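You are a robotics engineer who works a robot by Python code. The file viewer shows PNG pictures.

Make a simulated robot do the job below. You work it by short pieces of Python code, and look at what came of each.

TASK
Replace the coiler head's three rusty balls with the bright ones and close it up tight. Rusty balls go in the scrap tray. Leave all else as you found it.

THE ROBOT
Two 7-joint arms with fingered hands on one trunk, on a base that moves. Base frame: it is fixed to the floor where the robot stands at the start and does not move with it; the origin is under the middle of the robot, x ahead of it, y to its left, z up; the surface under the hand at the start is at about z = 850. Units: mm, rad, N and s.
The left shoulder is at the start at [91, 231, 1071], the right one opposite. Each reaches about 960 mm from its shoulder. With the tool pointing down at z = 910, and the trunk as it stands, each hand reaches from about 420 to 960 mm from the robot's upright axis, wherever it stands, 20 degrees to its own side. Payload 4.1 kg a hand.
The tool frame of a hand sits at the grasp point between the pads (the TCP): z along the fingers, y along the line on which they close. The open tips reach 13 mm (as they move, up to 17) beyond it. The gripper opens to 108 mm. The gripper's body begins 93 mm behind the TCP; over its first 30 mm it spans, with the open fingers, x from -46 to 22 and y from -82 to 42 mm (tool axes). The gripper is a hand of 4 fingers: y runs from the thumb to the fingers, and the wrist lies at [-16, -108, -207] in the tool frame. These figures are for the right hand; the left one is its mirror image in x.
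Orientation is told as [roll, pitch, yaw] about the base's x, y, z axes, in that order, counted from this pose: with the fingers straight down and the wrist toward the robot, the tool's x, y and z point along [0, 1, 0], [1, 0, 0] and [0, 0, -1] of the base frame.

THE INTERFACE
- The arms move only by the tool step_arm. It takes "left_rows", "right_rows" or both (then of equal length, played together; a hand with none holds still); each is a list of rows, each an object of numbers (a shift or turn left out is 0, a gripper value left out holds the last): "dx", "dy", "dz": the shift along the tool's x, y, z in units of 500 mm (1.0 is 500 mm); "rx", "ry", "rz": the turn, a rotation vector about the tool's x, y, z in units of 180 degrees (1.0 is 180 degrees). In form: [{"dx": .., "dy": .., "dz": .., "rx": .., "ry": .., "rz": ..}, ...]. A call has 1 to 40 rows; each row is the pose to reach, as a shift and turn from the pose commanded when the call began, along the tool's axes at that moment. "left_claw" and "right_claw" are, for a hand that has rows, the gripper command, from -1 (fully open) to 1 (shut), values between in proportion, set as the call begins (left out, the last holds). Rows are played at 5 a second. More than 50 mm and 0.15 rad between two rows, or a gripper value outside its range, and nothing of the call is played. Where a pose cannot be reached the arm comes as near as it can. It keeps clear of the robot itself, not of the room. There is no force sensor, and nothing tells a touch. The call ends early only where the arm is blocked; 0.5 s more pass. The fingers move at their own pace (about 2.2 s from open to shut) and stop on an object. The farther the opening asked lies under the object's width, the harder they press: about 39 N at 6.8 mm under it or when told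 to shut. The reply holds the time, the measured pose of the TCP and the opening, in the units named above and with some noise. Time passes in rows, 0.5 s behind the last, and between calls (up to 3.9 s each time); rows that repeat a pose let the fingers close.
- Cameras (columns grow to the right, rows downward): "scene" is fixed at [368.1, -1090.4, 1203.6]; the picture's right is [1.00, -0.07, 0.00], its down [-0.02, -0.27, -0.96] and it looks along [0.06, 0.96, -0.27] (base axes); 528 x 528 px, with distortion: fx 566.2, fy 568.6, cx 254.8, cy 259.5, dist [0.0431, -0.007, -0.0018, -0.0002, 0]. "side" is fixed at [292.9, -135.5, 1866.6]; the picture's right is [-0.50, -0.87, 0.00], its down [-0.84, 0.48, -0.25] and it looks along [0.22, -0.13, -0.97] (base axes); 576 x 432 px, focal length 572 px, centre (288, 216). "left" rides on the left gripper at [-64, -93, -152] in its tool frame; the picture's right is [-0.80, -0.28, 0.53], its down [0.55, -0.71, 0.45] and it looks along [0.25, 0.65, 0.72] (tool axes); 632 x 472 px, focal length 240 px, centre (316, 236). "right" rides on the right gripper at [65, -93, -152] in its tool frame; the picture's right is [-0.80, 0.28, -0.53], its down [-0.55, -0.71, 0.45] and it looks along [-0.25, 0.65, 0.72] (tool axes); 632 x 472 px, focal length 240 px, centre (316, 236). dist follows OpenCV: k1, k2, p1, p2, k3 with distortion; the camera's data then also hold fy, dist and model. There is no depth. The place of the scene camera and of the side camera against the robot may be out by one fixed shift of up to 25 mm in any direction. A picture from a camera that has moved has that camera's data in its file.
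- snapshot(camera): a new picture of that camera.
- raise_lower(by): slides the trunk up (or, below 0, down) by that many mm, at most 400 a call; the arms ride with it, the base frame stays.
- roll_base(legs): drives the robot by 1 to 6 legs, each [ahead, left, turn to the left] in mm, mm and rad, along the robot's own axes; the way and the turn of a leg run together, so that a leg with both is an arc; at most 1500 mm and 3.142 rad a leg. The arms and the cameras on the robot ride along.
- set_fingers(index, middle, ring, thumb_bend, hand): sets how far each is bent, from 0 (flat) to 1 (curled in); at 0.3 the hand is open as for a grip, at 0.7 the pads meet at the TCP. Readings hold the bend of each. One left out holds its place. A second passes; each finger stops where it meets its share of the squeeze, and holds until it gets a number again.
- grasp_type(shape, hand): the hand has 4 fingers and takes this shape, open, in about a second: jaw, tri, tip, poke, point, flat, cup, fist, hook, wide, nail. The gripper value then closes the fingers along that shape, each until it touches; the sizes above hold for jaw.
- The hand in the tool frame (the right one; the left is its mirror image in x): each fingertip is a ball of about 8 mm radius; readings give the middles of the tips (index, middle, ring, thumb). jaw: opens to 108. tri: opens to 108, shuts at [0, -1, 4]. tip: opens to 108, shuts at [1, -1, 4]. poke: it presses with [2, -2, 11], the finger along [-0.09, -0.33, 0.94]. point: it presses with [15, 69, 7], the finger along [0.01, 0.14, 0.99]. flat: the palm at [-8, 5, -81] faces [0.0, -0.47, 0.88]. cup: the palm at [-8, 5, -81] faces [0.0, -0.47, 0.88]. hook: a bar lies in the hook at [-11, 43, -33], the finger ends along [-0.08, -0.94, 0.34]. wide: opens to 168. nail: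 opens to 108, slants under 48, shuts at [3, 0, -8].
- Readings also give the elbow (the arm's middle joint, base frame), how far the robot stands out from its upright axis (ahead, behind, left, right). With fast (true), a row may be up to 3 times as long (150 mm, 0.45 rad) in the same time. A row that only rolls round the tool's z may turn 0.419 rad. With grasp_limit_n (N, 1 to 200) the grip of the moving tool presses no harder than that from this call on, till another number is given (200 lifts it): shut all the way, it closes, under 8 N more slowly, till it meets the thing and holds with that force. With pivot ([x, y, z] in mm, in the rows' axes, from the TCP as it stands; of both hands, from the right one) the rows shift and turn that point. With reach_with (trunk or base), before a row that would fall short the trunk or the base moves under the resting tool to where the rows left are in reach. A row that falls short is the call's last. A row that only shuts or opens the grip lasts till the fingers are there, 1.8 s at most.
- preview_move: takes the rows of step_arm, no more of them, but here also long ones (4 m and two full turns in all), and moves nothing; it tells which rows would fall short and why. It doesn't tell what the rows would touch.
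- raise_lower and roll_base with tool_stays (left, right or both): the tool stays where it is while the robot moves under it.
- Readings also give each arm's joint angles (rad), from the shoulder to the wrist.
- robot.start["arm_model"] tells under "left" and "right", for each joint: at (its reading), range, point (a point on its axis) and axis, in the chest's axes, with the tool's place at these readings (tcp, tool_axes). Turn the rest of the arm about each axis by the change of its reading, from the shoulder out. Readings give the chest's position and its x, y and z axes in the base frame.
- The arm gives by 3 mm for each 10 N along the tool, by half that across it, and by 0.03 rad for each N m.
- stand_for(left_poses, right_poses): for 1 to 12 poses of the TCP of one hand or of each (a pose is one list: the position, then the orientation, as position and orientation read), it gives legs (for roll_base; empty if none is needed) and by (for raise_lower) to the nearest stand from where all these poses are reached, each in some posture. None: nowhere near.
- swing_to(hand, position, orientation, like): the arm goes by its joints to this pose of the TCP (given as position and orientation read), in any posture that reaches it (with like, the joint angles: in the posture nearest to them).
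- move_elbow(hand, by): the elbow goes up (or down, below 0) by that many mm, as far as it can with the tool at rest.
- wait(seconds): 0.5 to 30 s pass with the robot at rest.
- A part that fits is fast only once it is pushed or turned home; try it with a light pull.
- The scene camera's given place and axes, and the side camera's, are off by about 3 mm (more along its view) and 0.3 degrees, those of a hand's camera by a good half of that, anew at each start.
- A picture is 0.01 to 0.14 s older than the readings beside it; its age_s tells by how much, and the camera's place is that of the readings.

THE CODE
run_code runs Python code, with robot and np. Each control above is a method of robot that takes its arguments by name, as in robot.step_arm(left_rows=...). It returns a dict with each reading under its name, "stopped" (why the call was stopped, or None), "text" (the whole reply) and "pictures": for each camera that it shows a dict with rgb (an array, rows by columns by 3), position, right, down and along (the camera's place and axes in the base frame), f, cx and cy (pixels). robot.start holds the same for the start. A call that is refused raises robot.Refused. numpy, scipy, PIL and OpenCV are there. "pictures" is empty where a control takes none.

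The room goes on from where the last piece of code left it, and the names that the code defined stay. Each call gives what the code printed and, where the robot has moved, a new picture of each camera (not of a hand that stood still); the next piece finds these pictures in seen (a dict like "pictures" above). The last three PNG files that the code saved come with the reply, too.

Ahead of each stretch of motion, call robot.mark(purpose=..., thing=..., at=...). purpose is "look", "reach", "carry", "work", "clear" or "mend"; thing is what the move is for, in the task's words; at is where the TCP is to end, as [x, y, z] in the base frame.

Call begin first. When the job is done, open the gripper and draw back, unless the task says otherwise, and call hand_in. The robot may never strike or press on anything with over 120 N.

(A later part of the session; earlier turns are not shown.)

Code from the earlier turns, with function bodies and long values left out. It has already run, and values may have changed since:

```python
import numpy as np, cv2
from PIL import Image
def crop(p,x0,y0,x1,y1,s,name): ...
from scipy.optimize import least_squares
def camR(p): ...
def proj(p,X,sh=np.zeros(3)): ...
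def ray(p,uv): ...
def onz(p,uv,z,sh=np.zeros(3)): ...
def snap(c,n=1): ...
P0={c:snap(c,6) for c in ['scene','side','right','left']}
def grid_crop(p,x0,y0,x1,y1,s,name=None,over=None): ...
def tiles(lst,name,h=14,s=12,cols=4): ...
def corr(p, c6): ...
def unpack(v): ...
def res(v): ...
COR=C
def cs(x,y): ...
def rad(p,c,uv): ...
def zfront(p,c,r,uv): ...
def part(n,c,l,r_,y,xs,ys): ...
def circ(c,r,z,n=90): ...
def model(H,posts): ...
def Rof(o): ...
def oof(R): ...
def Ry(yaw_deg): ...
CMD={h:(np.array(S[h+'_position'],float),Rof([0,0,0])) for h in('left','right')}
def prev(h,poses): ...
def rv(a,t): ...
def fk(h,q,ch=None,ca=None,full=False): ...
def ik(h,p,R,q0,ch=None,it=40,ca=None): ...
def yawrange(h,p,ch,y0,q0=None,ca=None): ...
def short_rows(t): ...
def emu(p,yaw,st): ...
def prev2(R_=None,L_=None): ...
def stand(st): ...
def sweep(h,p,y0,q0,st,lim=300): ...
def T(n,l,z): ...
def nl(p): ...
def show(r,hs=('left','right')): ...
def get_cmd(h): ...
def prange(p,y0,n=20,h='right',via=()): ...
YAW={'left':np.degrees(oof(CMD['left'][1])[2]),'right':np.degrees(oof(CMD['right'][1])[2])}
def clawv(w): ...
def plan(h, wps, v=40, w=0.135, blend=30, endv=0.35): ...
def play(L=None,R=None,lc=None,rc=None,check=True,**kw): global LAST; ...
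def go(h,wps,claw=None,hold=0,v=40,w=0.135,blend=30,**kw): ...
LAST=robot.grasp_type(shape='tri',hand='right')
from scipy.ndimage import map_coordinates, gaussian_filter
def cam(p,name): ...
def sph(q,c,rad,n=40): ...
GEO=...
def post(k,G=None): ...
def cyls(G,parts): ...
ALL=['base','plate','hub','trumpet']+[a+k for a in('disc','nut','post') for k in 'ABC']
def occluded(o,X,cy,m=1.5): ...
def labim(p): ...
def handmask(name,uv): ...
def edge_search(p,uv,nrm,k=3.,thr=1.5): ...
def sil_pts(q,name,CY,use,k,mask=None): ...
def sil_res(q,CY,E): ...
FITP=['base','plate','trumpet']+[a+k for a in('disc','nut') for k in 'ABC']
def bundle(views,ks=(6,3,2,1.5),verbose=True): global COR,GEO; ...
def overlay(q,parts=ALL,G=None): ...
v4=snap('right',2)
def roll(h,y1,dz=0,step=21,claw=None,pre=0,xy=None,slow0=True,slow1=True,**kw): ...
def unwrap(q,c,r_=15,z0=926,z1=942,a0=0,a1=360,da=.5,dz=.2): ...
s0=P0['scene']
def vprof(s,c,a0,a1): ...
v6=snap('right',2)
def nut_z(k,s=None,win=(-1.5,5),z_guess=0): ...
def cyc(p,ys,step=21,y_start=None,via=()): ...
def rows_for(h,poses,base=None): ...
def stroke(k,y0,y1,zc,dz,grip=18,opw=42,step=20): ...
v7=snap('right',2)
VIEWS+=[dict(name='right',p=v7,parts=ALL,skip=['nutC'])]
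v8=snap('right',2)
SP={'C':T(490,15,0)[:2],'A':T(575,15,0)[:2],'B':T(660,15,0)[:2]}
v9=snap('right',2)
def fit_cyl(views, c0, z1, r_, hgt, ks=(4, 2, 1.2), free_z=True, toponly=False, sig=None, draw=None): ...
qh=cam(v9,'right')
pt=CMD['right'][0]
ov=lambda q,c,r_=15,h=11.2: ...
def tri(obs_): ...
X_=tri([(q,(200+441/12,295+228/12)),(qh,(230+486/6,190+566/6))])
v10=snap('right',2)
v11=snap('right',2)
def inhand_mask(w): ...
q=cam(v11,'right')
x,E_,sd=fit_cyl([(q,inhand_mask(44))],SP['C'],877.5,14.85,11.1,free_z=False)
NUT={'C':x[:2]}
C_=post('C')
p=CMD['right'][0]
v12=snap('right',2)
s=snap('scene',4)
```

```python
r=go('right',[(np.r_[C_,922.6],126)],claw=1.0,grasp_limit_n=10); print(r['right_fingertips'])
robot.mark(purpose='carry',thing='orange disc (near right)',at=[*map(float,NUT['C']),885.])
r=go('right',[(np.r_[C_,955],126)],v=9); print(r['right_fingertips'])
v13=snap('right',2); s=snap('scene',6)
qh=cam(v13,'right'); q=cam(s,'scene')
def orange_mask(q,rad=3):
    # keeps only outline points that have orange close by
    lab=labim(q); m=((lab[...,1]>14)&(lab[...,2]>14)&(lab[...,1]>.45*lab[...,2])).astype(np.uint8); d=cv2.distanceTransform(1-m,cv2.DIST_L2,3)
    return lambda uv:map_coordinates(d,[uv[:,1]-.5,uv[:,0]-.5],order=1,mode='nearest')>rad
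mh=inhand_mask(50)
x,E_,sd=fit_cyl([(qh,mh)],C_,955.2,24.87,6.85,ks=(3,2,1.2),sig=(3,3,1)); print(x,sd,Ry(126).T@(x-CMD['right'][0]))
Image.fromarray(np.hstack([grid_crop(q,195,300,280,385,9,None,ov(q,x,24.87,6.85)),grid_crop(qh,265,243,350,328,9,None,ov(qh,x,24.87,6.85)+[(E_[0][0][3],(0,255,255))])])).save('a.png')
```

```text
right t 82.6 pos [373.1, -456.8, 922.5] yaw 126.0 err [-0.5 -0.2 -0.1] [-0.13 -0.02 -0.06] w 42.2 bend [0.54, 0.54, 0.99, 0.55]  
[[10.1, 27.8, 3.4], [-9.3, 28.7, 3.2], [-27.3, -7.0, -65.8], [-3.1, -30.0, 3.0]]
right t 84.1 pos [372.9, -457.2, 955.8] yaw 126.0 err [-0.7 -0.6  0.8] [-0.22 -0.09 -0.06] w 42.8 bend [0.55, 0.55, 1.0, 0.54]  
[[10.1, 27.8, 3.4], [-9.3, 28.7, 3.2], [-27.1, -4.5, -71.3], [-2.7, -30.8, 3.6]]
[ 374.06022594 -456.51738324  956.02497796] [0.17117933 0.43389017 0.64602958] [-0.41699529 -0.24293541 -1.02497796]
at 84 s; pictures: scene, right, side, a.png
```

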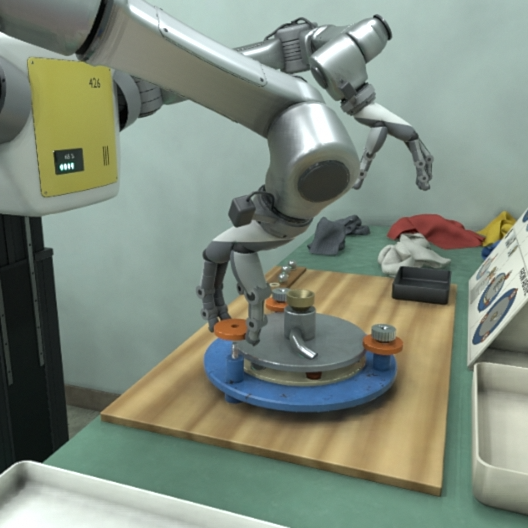

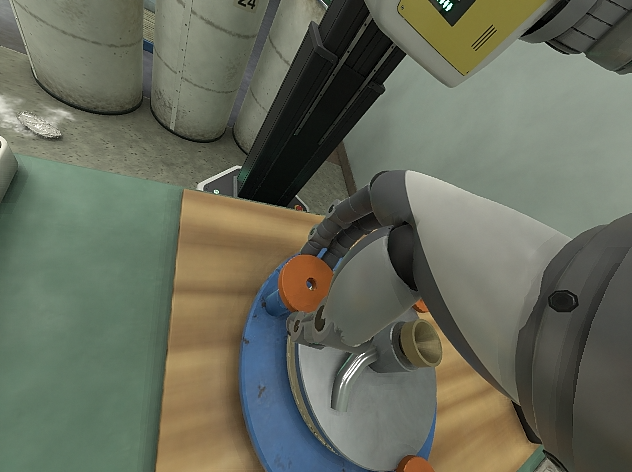

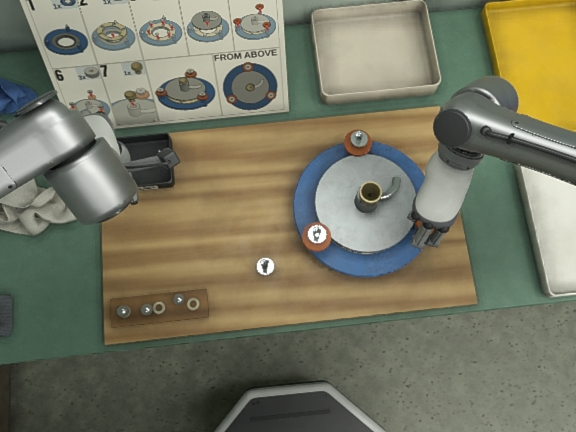

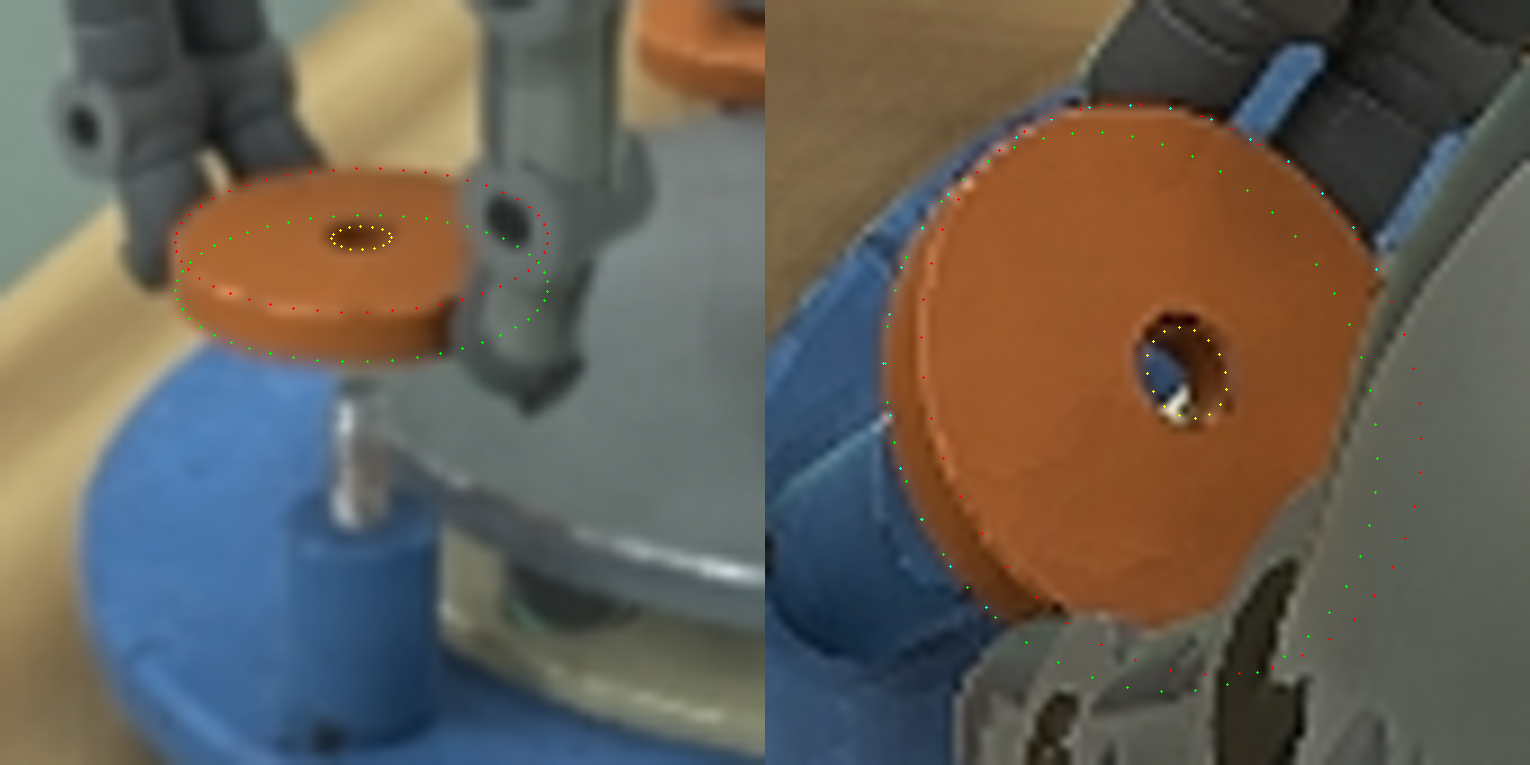

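```python
DOFF=np.array([-0.4,-0.3])
def tcp_for(c,off,yaw): return np.array(c[:2])-(Ry(yaw)@np.r_[off,0])[:2]
p=CMD['right'][0]; t=tcp_for(NUT['C'],DOFF,20)
r=go('right',[(np.r_[p[:2],1005],120),(np.r_[t,1000],35),(np.r_[t,902],20)],w=0.145,blend=45)
r=go('right',[(np.r_[t,884.4],20)],v=8)
robot.mark(purpose='clear',thing='orange disc (near right)',at=[*map(float,t),930.])
r=go('right',[(np.r_[t,884.4],20)],claw=clawv(64))
v14=snap('right',2); qh=cam(v14,'right')
x,E_,sd=fit_cyl([(qh,mh)],NUT['C'],885.2,24.87,6.85,ks=(3,2,1.2),sig=(3,3,.3)); print(x,sd,x[:2]-NUT['C'])
DISC={'C':x[:2]}
grid_crop(qh,255,233,360,338,8,'a.png',ov(qh,x,24.87,6.85)+[(E_[0][0][3],(0,255,255))])
print(LAST['right_joint angles'],LAST['right_elbow'])
```

```text
right t 89.4 pos [456.3, -186.0, 902.8] yaw 20.0 err [ 1.5 -2.5  0.8] [-0.02  0.05  0.05] w 41.5 bend [0.55, 0.54, 1.0, 0.54]  
right t 90.5 pos [455.5, -185.2, 885.5] yaw 20.0 err [ 0.7 -1.7  1.1] [ 0.02 -0.05  0.05] w 42.0 bend [0.55, 0.54, 1.0, 0.53]  
right t 92.0 pos [454.7, -184.1, 884.1] yaw 20.0 err [-0.1 -0.6 -0.3] [-0.02  0.05  0.05] w 63.1 bend [0.46, 0.46, 0.96, 0.48]  
[ 456.22598496 -185.89059394  885.36097988] [0.22909915 0.12158024 0.28587809] [ 1.52419732 -1.90972885]
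[0.909, 0.667, -1.3, 2.269, 0.497, -1.272, 0.997] [180.2, -526.4, 1050.8]
at 92 s; pictures: scene, right, side, a.png
```

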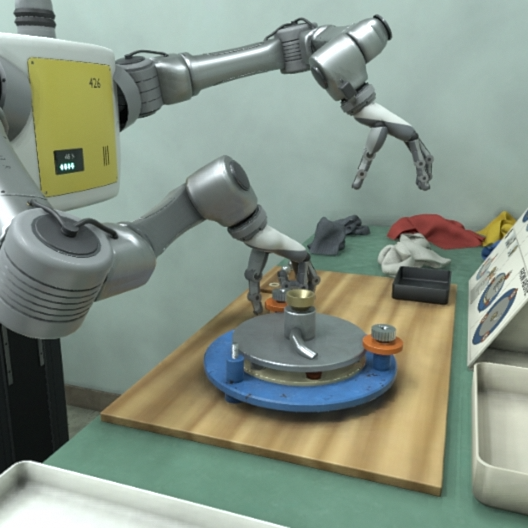

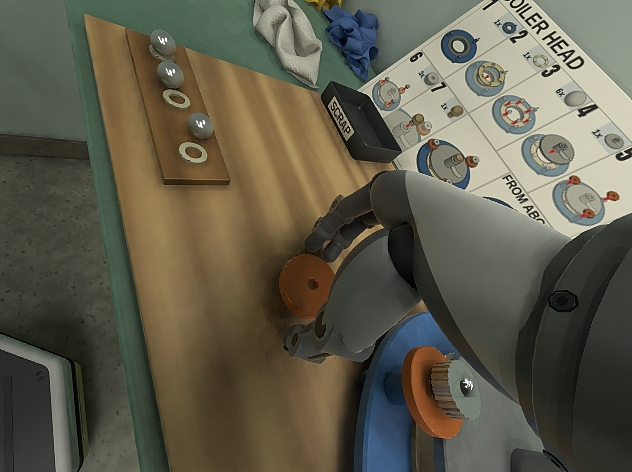

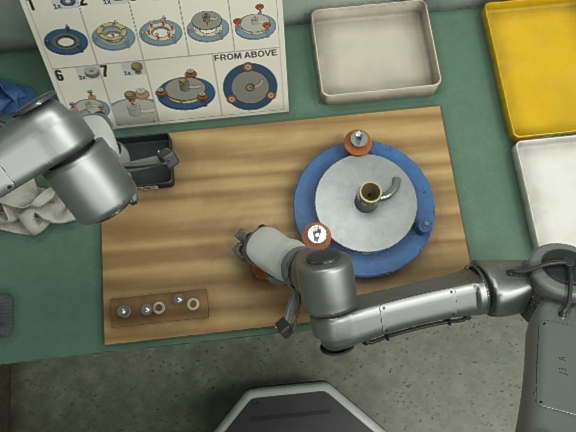

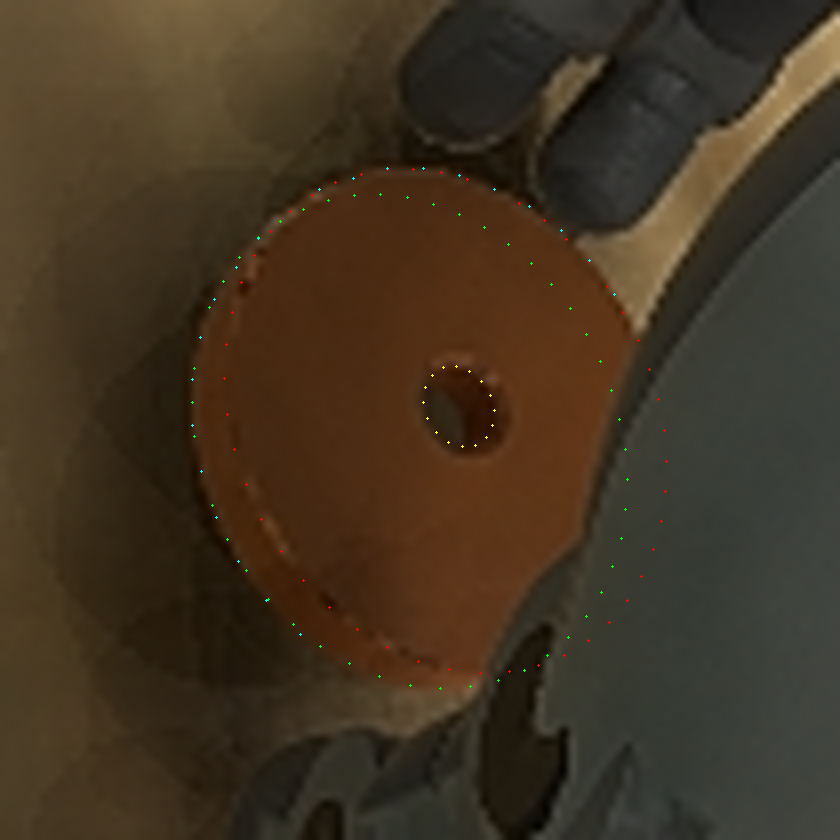

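```python
A_=post('A'); p=CMD['right'][0]
via=[(np.r_[p[:2],985],Ry(10)),(np.r_[A_,985],Ry(-60)),(np.r_[A_,938.5],Ry(-78))]
for ys in([212,-78],[220,-85]): print(cyc(np.r_[A_,938.5],ys,y_start=-78,via=via))
robot.mark(purpose='reach',thing='knurled nut (near left)',at=[*map(float,A_),938.5])
r=go('right',[(np.r_[p[:2],985],0),(np.r_[A_,985],-62),(np.r_[A_,958],-75)],w=0.145,blend=40)
v15=snap('right',2)
r=go('right',[(np.r_[A_,938.5],-75)],v=12,claw=clawv(44))
v16=snap('right',2)
noC=[n for n in ALL if n not in('nutC','discC')]
VIEWS+=[dict(name='right',p=v15,parts=noC),dict(name='right',p=v16,parts=noC),dict(name='right',p=v12,parts=[n for n in ALL if n!='nutC'],skip=['discC'])]
Qs,E=bundle(VIEWS,ks=(3,1.5))
grid_crop(Qs[-2],230,190,380,370,6,'c.png',overlay(Qs[-2],noC))
```

```text
ok
ok
right t 95.0 pos [449.6, -282.6, 957.3] yaw -75.0 err [-0.3  0.6 -0.7] [-0.05  0.4  -0.06] w 63.5 bend [0.46, 0.46, 0.95, 0.47]  
right t 96.0 pos [450.5, -283.4, 938.9] yaw -75.0 err [ 0.6 -0.2  0.4] [-0.05  0.4   0.06] w 44.9 bend [0.55, 0.54, 0.95, 0.54]  
{'cx': (461.21, 0.21), 'cy': (-392.48, 0.2), 'phi': (-0.4133, 0.0), 'Rp': (108.69, 0.17), 'rb': (127.5, 0.21), 'zb1': (885.76, 1.39), 'zb0': (877.28, 1.4), 'rp': (88.81, 0.17), 'zp1': (915.41, 1.38), 'rd': (24.67, 0.08), 'zd1': (923.74, 1.38), 'zd0': (916.86, 1.38), 'rn': (14.71, 0.08), 'zn1': (941.19, 1.37), 'zn0': (930.09, 1.37), 'rt': (15.78, 0.12), 'zt1': (973.81, 1.37)}
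right [0.33 0.41 0.59] [-0.0007  0.0033 -0.0008]
scene [ -9.27 -12.86  -0.6 ] [ 0.0016 -0.0039 -0.002 ]
side [  0.45   6.39 -10.88] [ 0.0037  0.0012 -0.0033]
0 right 371 med 0.12 (array([-0.3, -0.3,  0.5]), array([0.001 , 0.0004, 0.0006]))
1 side 383 med 0.17 
2 scene 293 med 0.13 
3 right 249 med 0.14 (array([ 0.7,  0.5, -0.8]), array([-0.0003,  0.0003, -0.0015]))
4 right 224 med 0.12 (array([-0.1, -0.5,  0.4]), array([0.001 , 0.0005, 0.0002]))
5 right 225 med 0.16 (array([ 0.5,  0.5, -0.1]), array([-0.001 ,  0.0017, -0.0003]))
6 right 51 med 0.13 (array([-0.2,  0. , -0.2]), array([-0.0006, -0.0001,  0.0004]))
7 right 81 med 0.13 (array([ 0.1, -0.2, -0.1]), array([ 0.0004,  0.0001, -0.    ]))
8 right 171 med 0.12 (array([-0.2, -0.1,  0.1]), array([-0.0002, -0.0005,  0.0003]))
9 right 153 med 0.13 (array([-0.4,  0.2,  0.1]), array([-0.0011, -0.001 ,  0.0001]))
10 right 39 med 0.13 (array([ 0.1, -0.1,  0.2]), array([ 0.0006,  0.    , -0.0001]))
{'A': array([ 449.24, -284.45]), 'B': array([ 560.75, -436.14]), 'C': array([ 373.64, -456.86])}
at 96 s; pictures: scene, right, side, c.png
```

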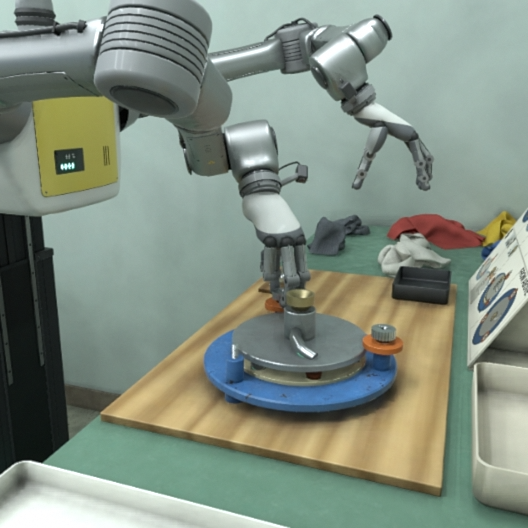

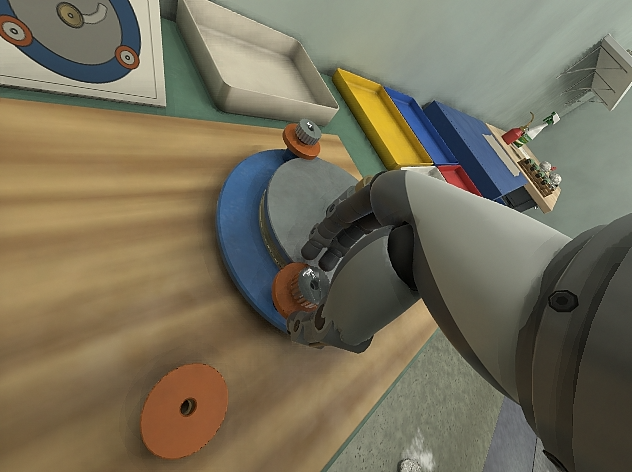

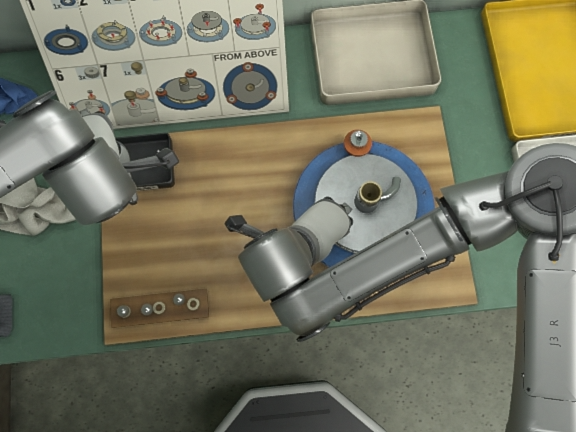

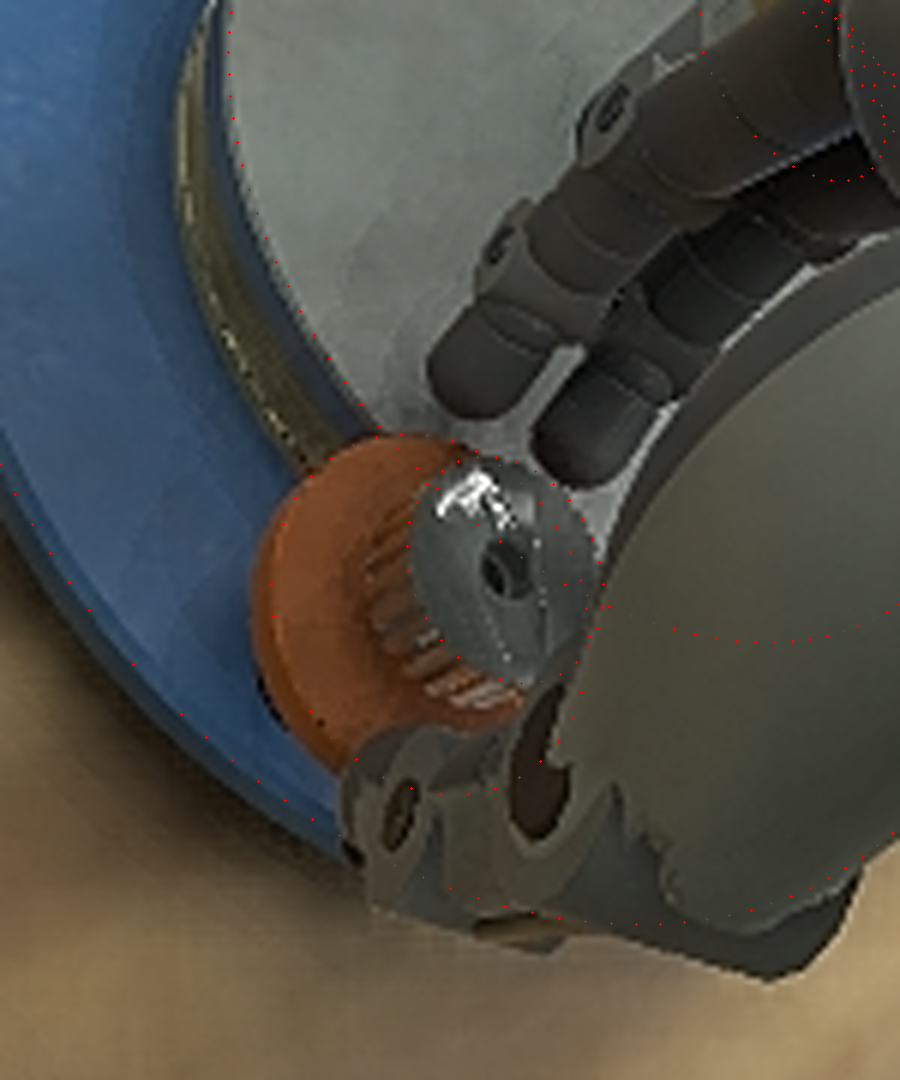

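```python
import inspect
src_b='''
def bundle(views,ks=(6,3,2,1.5),verbose=True,fixed=()):
    global GEO,COR
    gk=[k for k in GEO if k not in('zp0','zt0','rh','zh1')+tuple(fixed)]; names=sorted({v['name'] for v in views}); hv=[i for i,v in enumerate(views) if v['name'] in('left','right')]
    x=np.r_[[GEO[k] for k in gk],np.concatenate([COR[n] for n in names]),np.concatenate([views[i].get('d',np.zeros(6)) for i in hv])]; g0=dict(GEO)
    def un(x):
        G=dict(GEO); G.update(zip(gk,x[:len(gk)])); C={n:x[len(gk)+6*i:len(gk)+6*i+6] for i,n in enumerate(names)}; o=len(gk)+6*len(names)
        D={i:x[o+6*j:o+6*j+6] for j,i in enumerate(hv)}; 
        return G,C,D,[corr(v['p'],C[v['name']]+D.get(i,0)) for i,v in enumerate(views)]
    for k in ks:
        G,C,D,Qs=un(x)
        for v,q in zip(views,Qs): labim(v['p']); q['lab']=v['p']['lab']
        E=[sil_pts(q,v['name'],cyls(G,v['parts']),[n for n in FITP if n in v['parts'] and n not in v.get('skip',())],k if v['name'] in('left','right') else min(k,2),v.get('mask')) for v,q in zip(views,Qs)]
        def res(x):
            G,C,D,Qs=un(x); r=np.concatenate([sil_res(q,cyls(G,v['parts']),e) for v,q,e in zip(views,Qs,E)])/0.5
            r=np.sign(r)*np.sqrt(np.log1p(r*r))*.6
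            pr=[C[n]/np.array([1.2,1.2,2,.002,.002,.002]) if n in('left','right') else C[n]/np.array([15,15,15,.005,.005,.005]) for n in names]
            pr+=[D[i]/np.array([.7,.7,.7,.002,.002,.002]) for i in hv]
            return np.r_[r,np.concatenate(pr),[(G[k]-g0[k])/10 for k in gk],(G['zn1']-940.3)/.5]
        s=least_squares(res,x,x_scale='jac',max_nfev=8); x=s.x
    G,C,D,Qs=un(x); GEO=G; COR.update(C)
    for i in hv: views[i]['d']=D[i]
    sd=np.sqrt(np.diag(np.linalg.inv(s.jac.T@s.jac)))
    if verbose:
        print({k:(round(float(G[k]),2 if k!='phi' else 4),round(float(e),2)) for k,e in zip(gk,sd)})
        for n in names: print(n,C[n][:3].round(2),C[n][3:].round(4))
        for i,(v,q,e) in enumerate(zip(views,Qs,E)):
            rr=sil_res(q,cyls(G,v['parts']),e); print(i,v['name'],len(rr),'med',np.median(np.abs(rr)).round(2),(D[i][:3].round(1),D[i][3:].round(4)) if i in D else '')
        print({k:post(k).round(2) for k in 'ABC'})
    return Qs,E
'''
exec(src_b)
Qs,E=bundle(VIEWS,ks=(1.5,),verbose=False); print({k:post(k).round(2) for k in 'ABC'},GEO['Rp'],GEO['zn1'],GEO['zd1'])
Z0={k:nut_z(k,s0) for k in 'ABC'}; print(Z0)
robot.mark(purpose='work',thing='knurled nut (near left)',at=[*map(float,post('A')),945.])
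r=roll('right',210,dz=1.2,step=20,xy=post('A'),claw=1.0,pre=1,grasp_limit_n=26); print(r['right_fingertips'])
s=snap('scene',6); print(nut_z('A',s)); v17=snap('right',2)
Image.fromarray(np.hstack([grid_crop(s_,255,270,315,325,10) for s_ in(s0,s)])).save('b.png')
grid_crop(cam(v17,'right'),230,190,380,370,6,'c.png',overlay(cam(v17,'right'),noC))
```

```text
{'A': array([ 449.3, -284.3]), 'B': array([ 560.93, -436.14]), 'C': array([ 373.62, -456.89])} 108.80453986324578 940.40276010993 922.9640411460998
{'A': [np.float64(0.18), np.float64(0.15)], 'B': [np.float64(0.18), np.float64(0.45)], 'C': [np.float64(0.33), np.float64(0.4)]}
right t 100.5 pos [451.1, -287.0, 939.9] yaw 210.0 err [ 1.8 -2.7  0.2] [-0.08  0.02  0.17] w 19.5 bend [0.66, 0.63, 1.0, 0.61]  
[[9.0, 13.9, 4.4], [-10.8, 18.7, 3.8], [-26.8, -4.5, -71.4], [-1.6, -19.1, 3.1]]
[np.float64(-0.72), np.float64(1.4)]
at 100 s; pictures: scene, right, side, b.png, c.png
```

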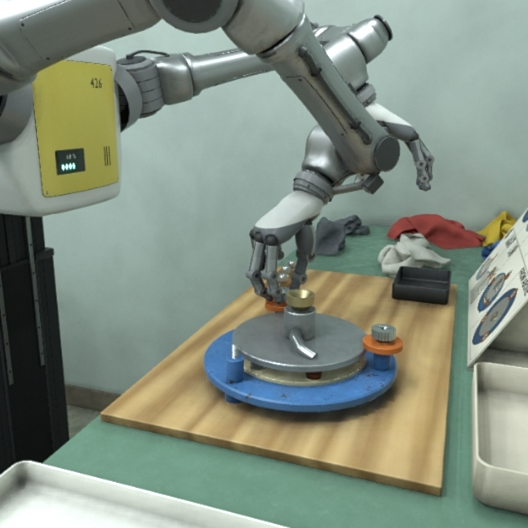

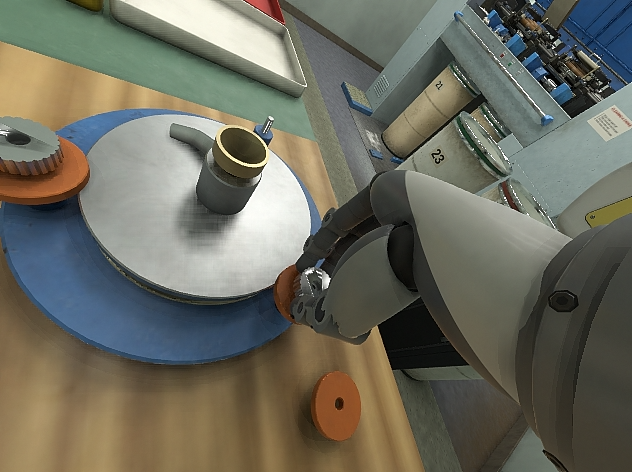

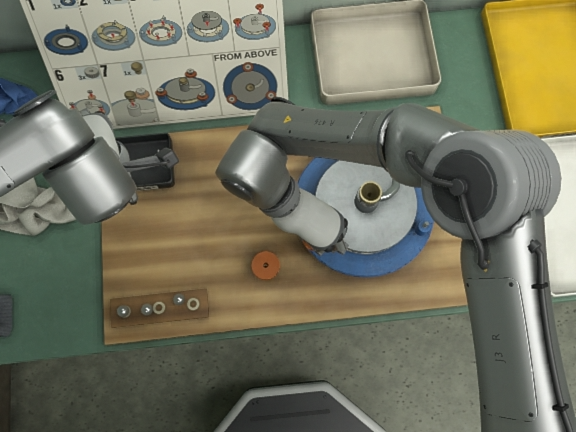

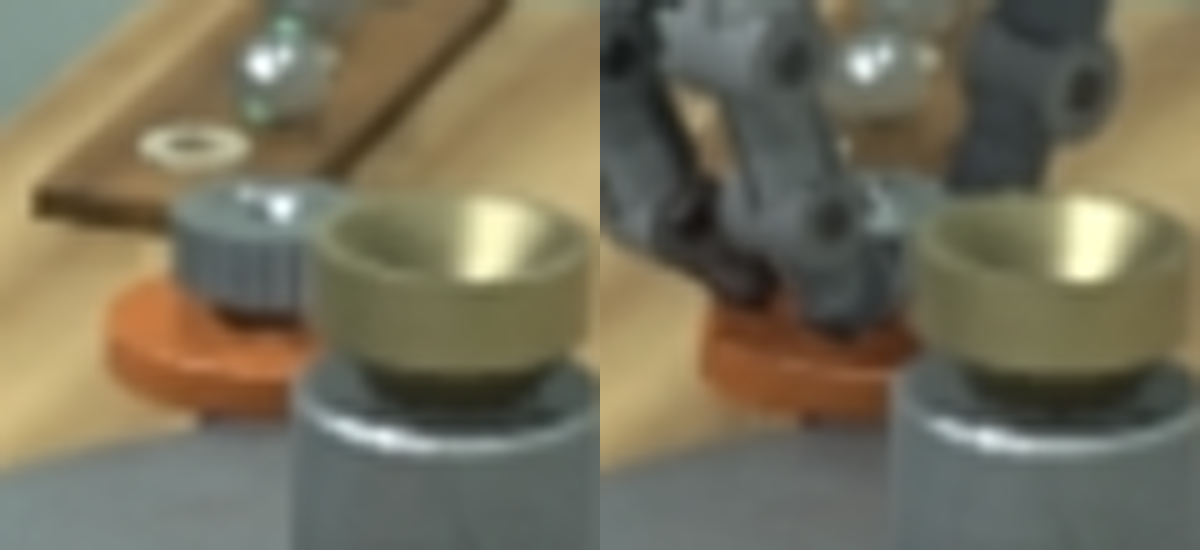

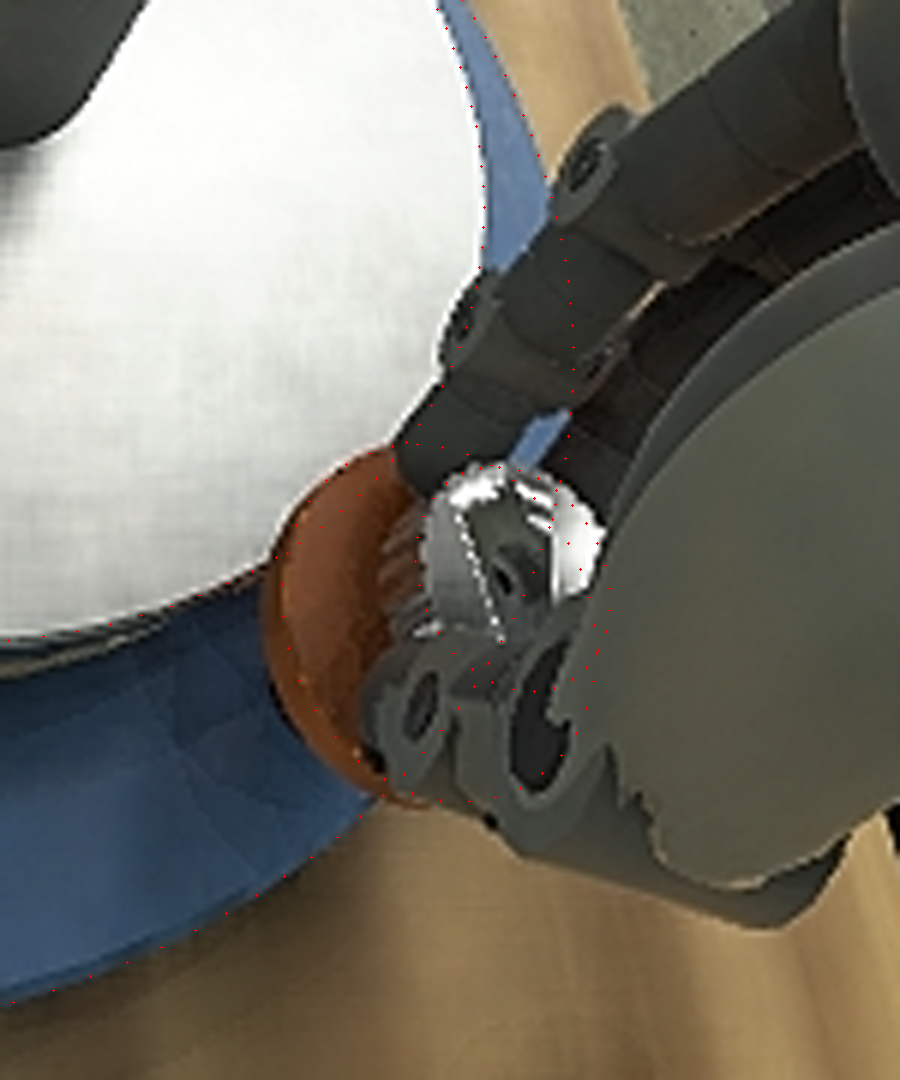

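```python
def shift(a,b,box):
    x0,y0,x1,y1=box; A_=cv2.cvtColor(a['rgb'],cv2.COLOR_RGB2Lab).astype(np.float32); B_=cv2.cvtColor(b['rgb'],cv2.COLOR_RGB2Lab).astype(np.float32)
    ch=2; W=np.eye(2,3,dtype=np.float32); W[:,2]=[x0,y0]
    cc,W=cv2.findTransformECC(A_[y0:y1,x0:x1,ch].copy(),B_[...,ch].copy(),W,cv2.MOTION_TRANSLATION,(3,100,1e-5),None,3)
    return (W[:,2]-[x0,y0]).round(2),round(cc,3)
sd_=snap('side',4)
for nm,box in dict(discB=(360,320,410,365),baseL=(198,365,260,410),boardFR=(420,470,455,500),boardNR=(90,400,130,430),rack=(255,280,275,297)).items(): print(nm,shift(s0,s,box))
for nm,box in dict(base=(330,255,400,285),boardNL=(95,325,125,352),boardNR=(455,290,490,312)).items():
    try: print('side',nm,shift(P0['side'],sd_,box))
    except Exception as e: print(nm,'x')
def head_from(view,name,parts,skip=(),ks=(3,1.5),G=None):
    # head pose as seen from one picture (camera held fixed): shift x,y,z and turn
    q=cam(view,name); labim(q); G0=dict(G or GEO); x=np.zeros(7)
    def mk(x):
        G_=dict(G0); G_['phi']+=x[3]; 
        return G_,corr(dict(q,position=q['position']-x[:3]),np.r_[0,0,0,x[4:]])
    for k in ks:
        G_,qq=mk(x); E_=sil_pts(qq,name,cyls(G_,parts),[n for n in FITP+['postA','postB','postC'][:0] if n in parts and n not in skip],k)
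        def res(x):
            G_,qq=mk(x); r=sil_res(qq,cyls(G_,parts),E_)/.5
            return np.r_[np.sign(r)*np.sqrt(np.log1p(r*r))*.6,x[:3]/np.array([5,5,1]),x[3]/.003,x[4:]/.002]
        x=least_squares(res,x).x
    return x,mk(x)[1]
print(head_from(v17,'right',noC,['nutA'])[0].round(4))
```

```text
discB (array([0.08, 0.03]), 0.995)
baseL (array([ 0.16, -0.2 ]), 0.975)
boardFR (array([0.16, 0.1 ]), 1.0)
boardNR (array([-0.38,  0.45]), 0.997)
rack (array([-6.33,  1.37]), 0.477)
side base (array([ 0.1 , -0.22]), 0.999)
side boardNL (array([ 0.  , -0.02]), 0.998)
side boardNR (array([-9.45,  1.54]), 0.986)
[ 4.620e-02  1.531e-01  4.127e-01  3.000e-04 -6.000e-04 -1.000e-04
 -2.000e-04]
at 100 s; pictures: none, as the robot has not moved
```

```python
gripmask=lambda uv:(uv[:,1]>293)|(uv[:,0]>326)
def nut_h(view,k,parts,guess,draw=None):
    x,qq=head_from(view,'right',parts,['nut'+k])
    best=None
    for g in guess:
        y,E_,sd=fit_cyl([(qq,gripmask)],post(k),GEO['zn1']+g,GEO['rn'],GEO['zn1']-GEO['zn0'],ks=(2,1.3),sig=(.15,.15,6))
        rr=sil_res(qq,{'o':(y[:2],GEO['rn'],y[2]-11.1,y[2])},E_[0]); sc_=np.sum(np.exp(-(rr/.4)**2))
        if best is None or sc_>best[0]: best=(sc_,y,E_)
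    sc_,y,E_=best
    if draw: grid_crop(qq,270,250,350,330,9,draw,ov(qq,y)+[(E_[0][0][3],(0,255,255))])
    return round(float(y[2]-GEO['zn1']),2),round(float(sc_),1)
print('checks C',nut_h(v4,'C',ALL,[0,1]),nut_h(v6,'C',ALL,[0,2]),nut_h(v7,'C',ALL,[1,3]),nut_h(v8,'C',ALL,[5,7]),'A',nut_h(v16,'A',noC,[0,1]),nut_h(v17,'A',noC,[0,2],'a.png'))
```

```text
checks C (-0.01, 10.0) (0.86, 10.8) (1.76, 13.9) (6.58, 11.5) A (0.22, 9.2) (1.33, 10.4)
at 100 s; pictures: a.png
```

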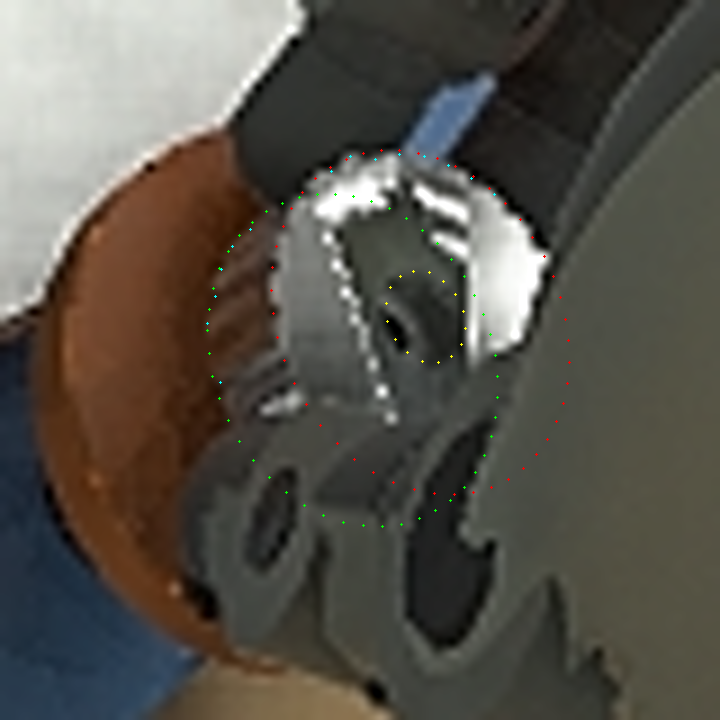

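```python
def unscrew(k,h,parts,y0=-75,y1=210,nmax=5):
    for i in range(nmax):
        last=h>3.2
        r=stroke(k,y0,y1,938.3+h,3.0 if last else 1.3)
        v=snap('right',2); h2,sc_=nut_h(v,k,parts,[h+1,h+3],'a.png'); print('height',h2,'rise',round(h2-h,2),sc_,r['right_fingertips'])
        d=h2-h; h=h2
        if (last and d>1.8) or d<.3: break
    return h,v
hA,v18=unscrew('A',1.15,noC)
s=snap('scene',6); Image.fromarray(np.hstack([grid_crop(s_,255,270,315,325,10) for s_ in(s0,s)])).save('b.png')
```

```text
right t 105.1 pos [450.4, -283.5, 939.4] yaw -75.0 err [ 1.1  0.8 -0. ] [ 0.1  -0.15 -0.11] w 41.4 bend [0.54, 0.54, 0.95, 0.54]  
right t 109.6 pos [449.4, -284.3, 940.3] yaw 210.0 err [ 0.1  0.  -0.4] [0.08 0.31 0.23] w 19.6 bend [0.64, 0.63, 1.0, 0.61]  
height 2.48 rise 1.33 11.9 [[10.2, 16.0, 4.9], [-10.6, 16.8, 4.0], [-27.5, -4.9, -71.2], [-0.3, -19.9, 3.3]]
right t 114.3 pos [449.7, -284.3, 939.2] yaw -75.0 err [ 0.4  0.  -1.6] [ 0.13 -0.03 -0.17] w 42.6 bend [0.55, 0.54, 0.95, 0.53]  
right t 119.0 pos [449.1, -284.6, 941.3] yaw 210.0 err [-0.2 -0.3 -0.8] [0.05 0.03 0.11] w 23.3 bend [0.64, 0.64, 1.0, 0.59]  
height 3.58 rise 1.1 13.3 [[9.8, 15.6, 4.1], [-9.9, 17.6, 4.2], [-26.6, -4.0, -70.6], [-1.6, -20.0, 2.3]]
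right t 123.8 pos [450.2, -285.3, 942.4] yaw -75.0 err [ 0.9 -1.   0.5] [-0.04  0.17 -0.34] w 41.8 bend [0.55, 0.54, 0.95, 0.55]  
right t 128.5 pos [448.7, -283.3, 944.1] yaw 210.0 err [-0.6  1.  -0.8] [0.24 0.27 0.06] w 21.5 bend [0.64, 0.63, 1.0, 0.6]  
height 3.94 rise 0.36 12.8 [[10.0, 16.1, 4.1], [-9.0, 16.9, 4.2], [-27.0, -5.2, -70.9], [-1.3, -19.2, 2.8]]
right t 133.2 pos [449.7, -285.5, 942.2] yaw -75.0 err [ 0.4 -1.2 -0. ] [-0.28  0.16 -0.06] w 42.8 bend [0.54, 0.54, 0.95, 0.53]  
right t 137.7 pos [448.0, -284.3, 944.2] yaw 210.0 err [-1.3  0.  -1. ] [-0.08  0.48  0.11] w 21.1 bend [0.64, 0.63, 1.0, 0.6]  
height 4.95 rise 1.01 13.2 [[9.0, 16.5, 3.8], [-8.8, 17.4, 4.2], [-26.8, -4.5, -71.0], [-1.2, -19.4, 3.7]]
right t 142.4 pos [449.8, -284.5, 943.4] yaw -75.0 err [ 0.5 -0.2  0.1] [ 0.18 -0.01 -0.11] w 43.4 bend [0.54, 0.54, 0.95, 0.53]  
right t 147.3 pos [449.7, -285.4, 945.8] yaw 210.0 err [ 0.4 -1.1 -0.5] [-0.14  0.12  0.06] w 21.3 bend [0.63, 0.63, 1.0, 0.6]  
height 7.15 rise 2.2 8.8 [[8.8, 16.4, 3.8], [-10.3, 17.0, 4.2], [-26.8, -4.0, -71.5], [-1.1, -19.9, 1.8]]
at 147 s; pictures: scene, right, side, a.png, b.png
```

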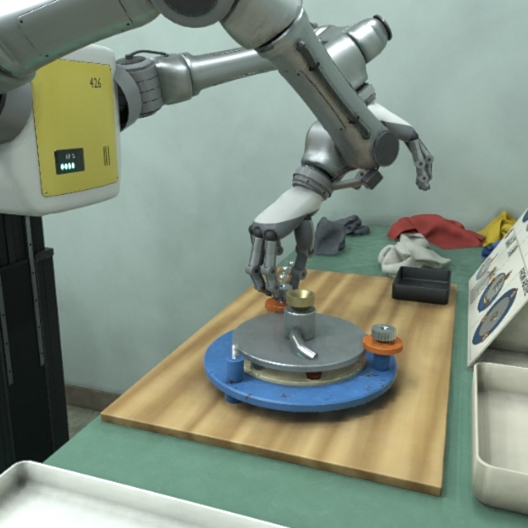

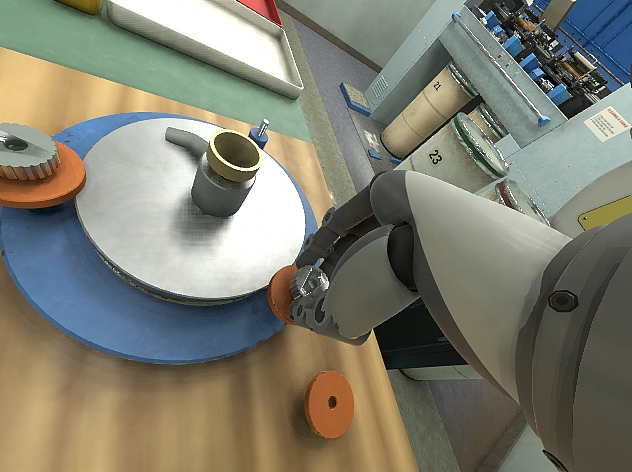

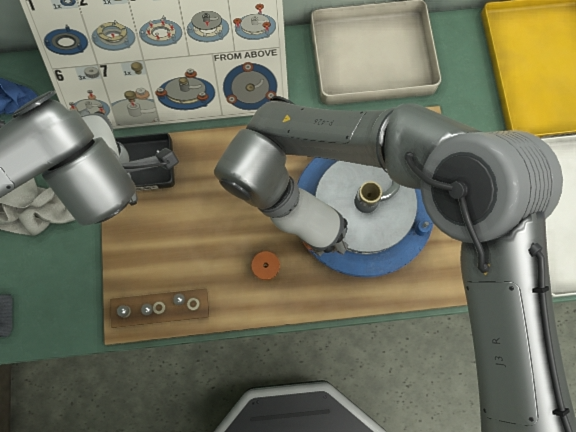

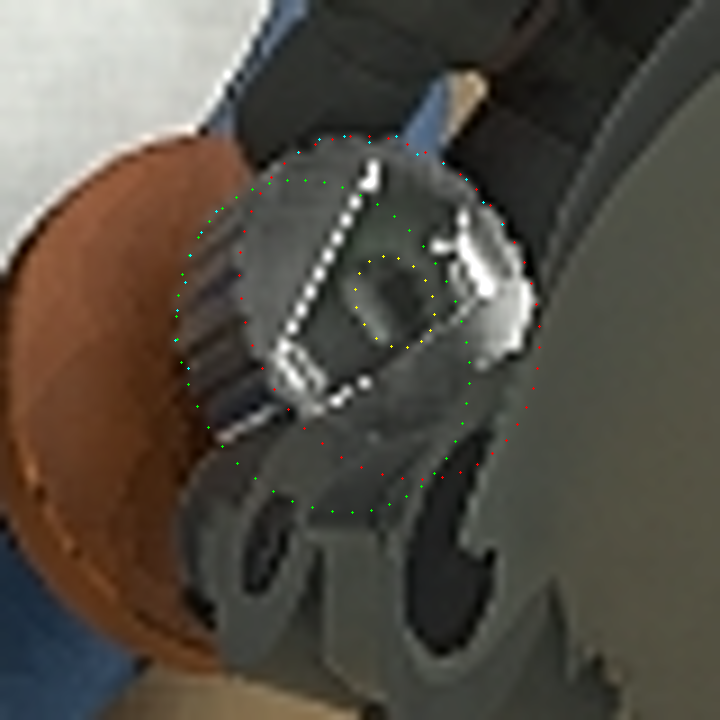

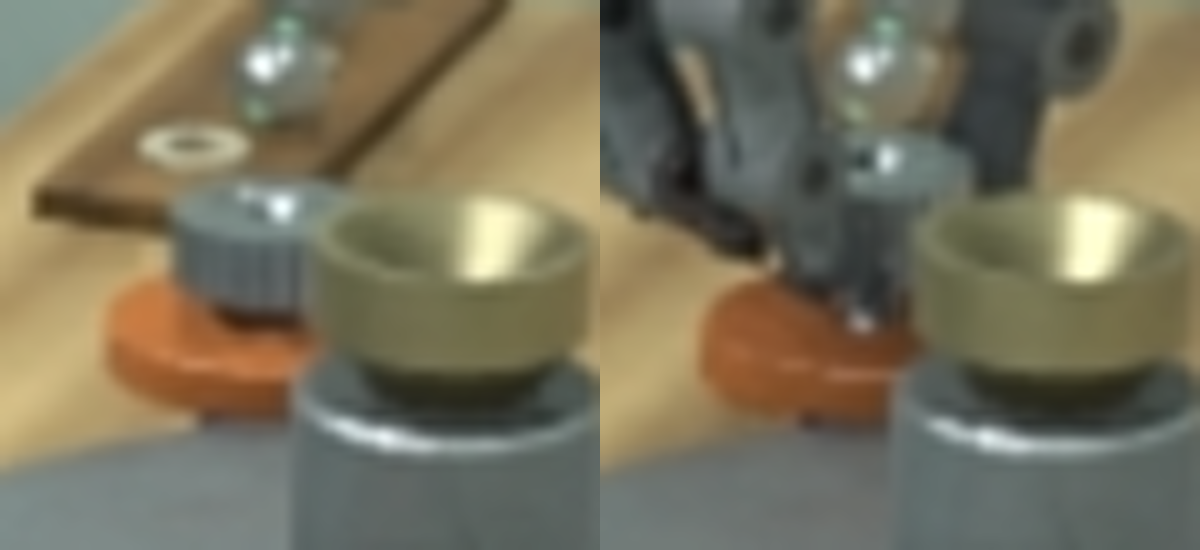

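```python
def cat(h,*segs):
    # joins path pieces with their own speeds into one list of rows
    keep=(CMD[h],YAW[h]); out=[]
    try:
        for wps,kw in segs:
            P_=plan(h,wps,**kw); out+=P_; CMD[h]=(P_[-1][0],P_[-1][1]); YAW[h]=P_[-1][2]
    finally: CMD[h],YAW[h]=keep
    return out
def tryplay(mk,**kw):
    try: return play(R=mk(0.28),**kw)
    except robot.Refused as e:
        print('refused',str(e)[:150]); P_=mk(0.145)
        while len(P_)>40: play(R=P_[:40],**kw); P_=P_[40:]
        return play(R=P_,**kw)
robot.mark(purpose='carry',thing='knurled nut (near left)',at=[*map(float,SP['A']),875.7])
p=CMD['right'][0]
r=tryplay(lambda w:cat('right',([(p+[0,0,16],210)],dict(v=9,endv=1)),([(p+[0,0,35],205),(np.r_[SP['A'],975],115),(np.r_[SP['A'],895],100)],dict(w=w,v=35,blend=35)),([(np.r_[SP['A'],875.5],100)],dict(v=8))))
v=snap('right',1)
robot.mark(purpose='clear',thing='knurled nut (near left)',at=[*map(float,SP['A']),920.])
r=go('right',[(np.r_[SP['A'],875.5],100)],claw=clawv(44))
v19=snap('right',2); q=cam(v19,'right'); x,E_,sd=fit_cyl([(q,inhand_mask(44))],SP['A'],877.5,GEO['rn'],11.1,free_z=False); print(x,sd,x[:2]-SP['A']); NUT['A']=x[:2]
Image.fromarray(np.hstack([grid_crop(v,275,250,345,320,10),grid_crop(q,275,250,345,320,10,None,ov(q,x))])).save('a.png')
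```

```text
refused row 5 steps farther than a row can; nothing moved
right t 152.2 pos [532.9, -217.5, 875.6] yaw 100.0 err [ 0.4 -0.1  0.1] [-0.12  0.04  0.04] w 21.5 bend [0.64, 0.64, 1.0, 0.59]  
right t 153.8 pos [532.8, -217.5, 875.6] yaw 100.0 err [ 0.3 -0.1  0.1] [-0.12  0.04  0.04] w 45.4 bend [0.53, 0.54, 0.95, 0.52]  
[ 533.5953609  -218.38970032  877.49997154] [0.12361457 0.10662539 0.0099992 ] [ 1.06015308 -1.00466764]
at 154 s; pictures: scene, right, side, a.png
```

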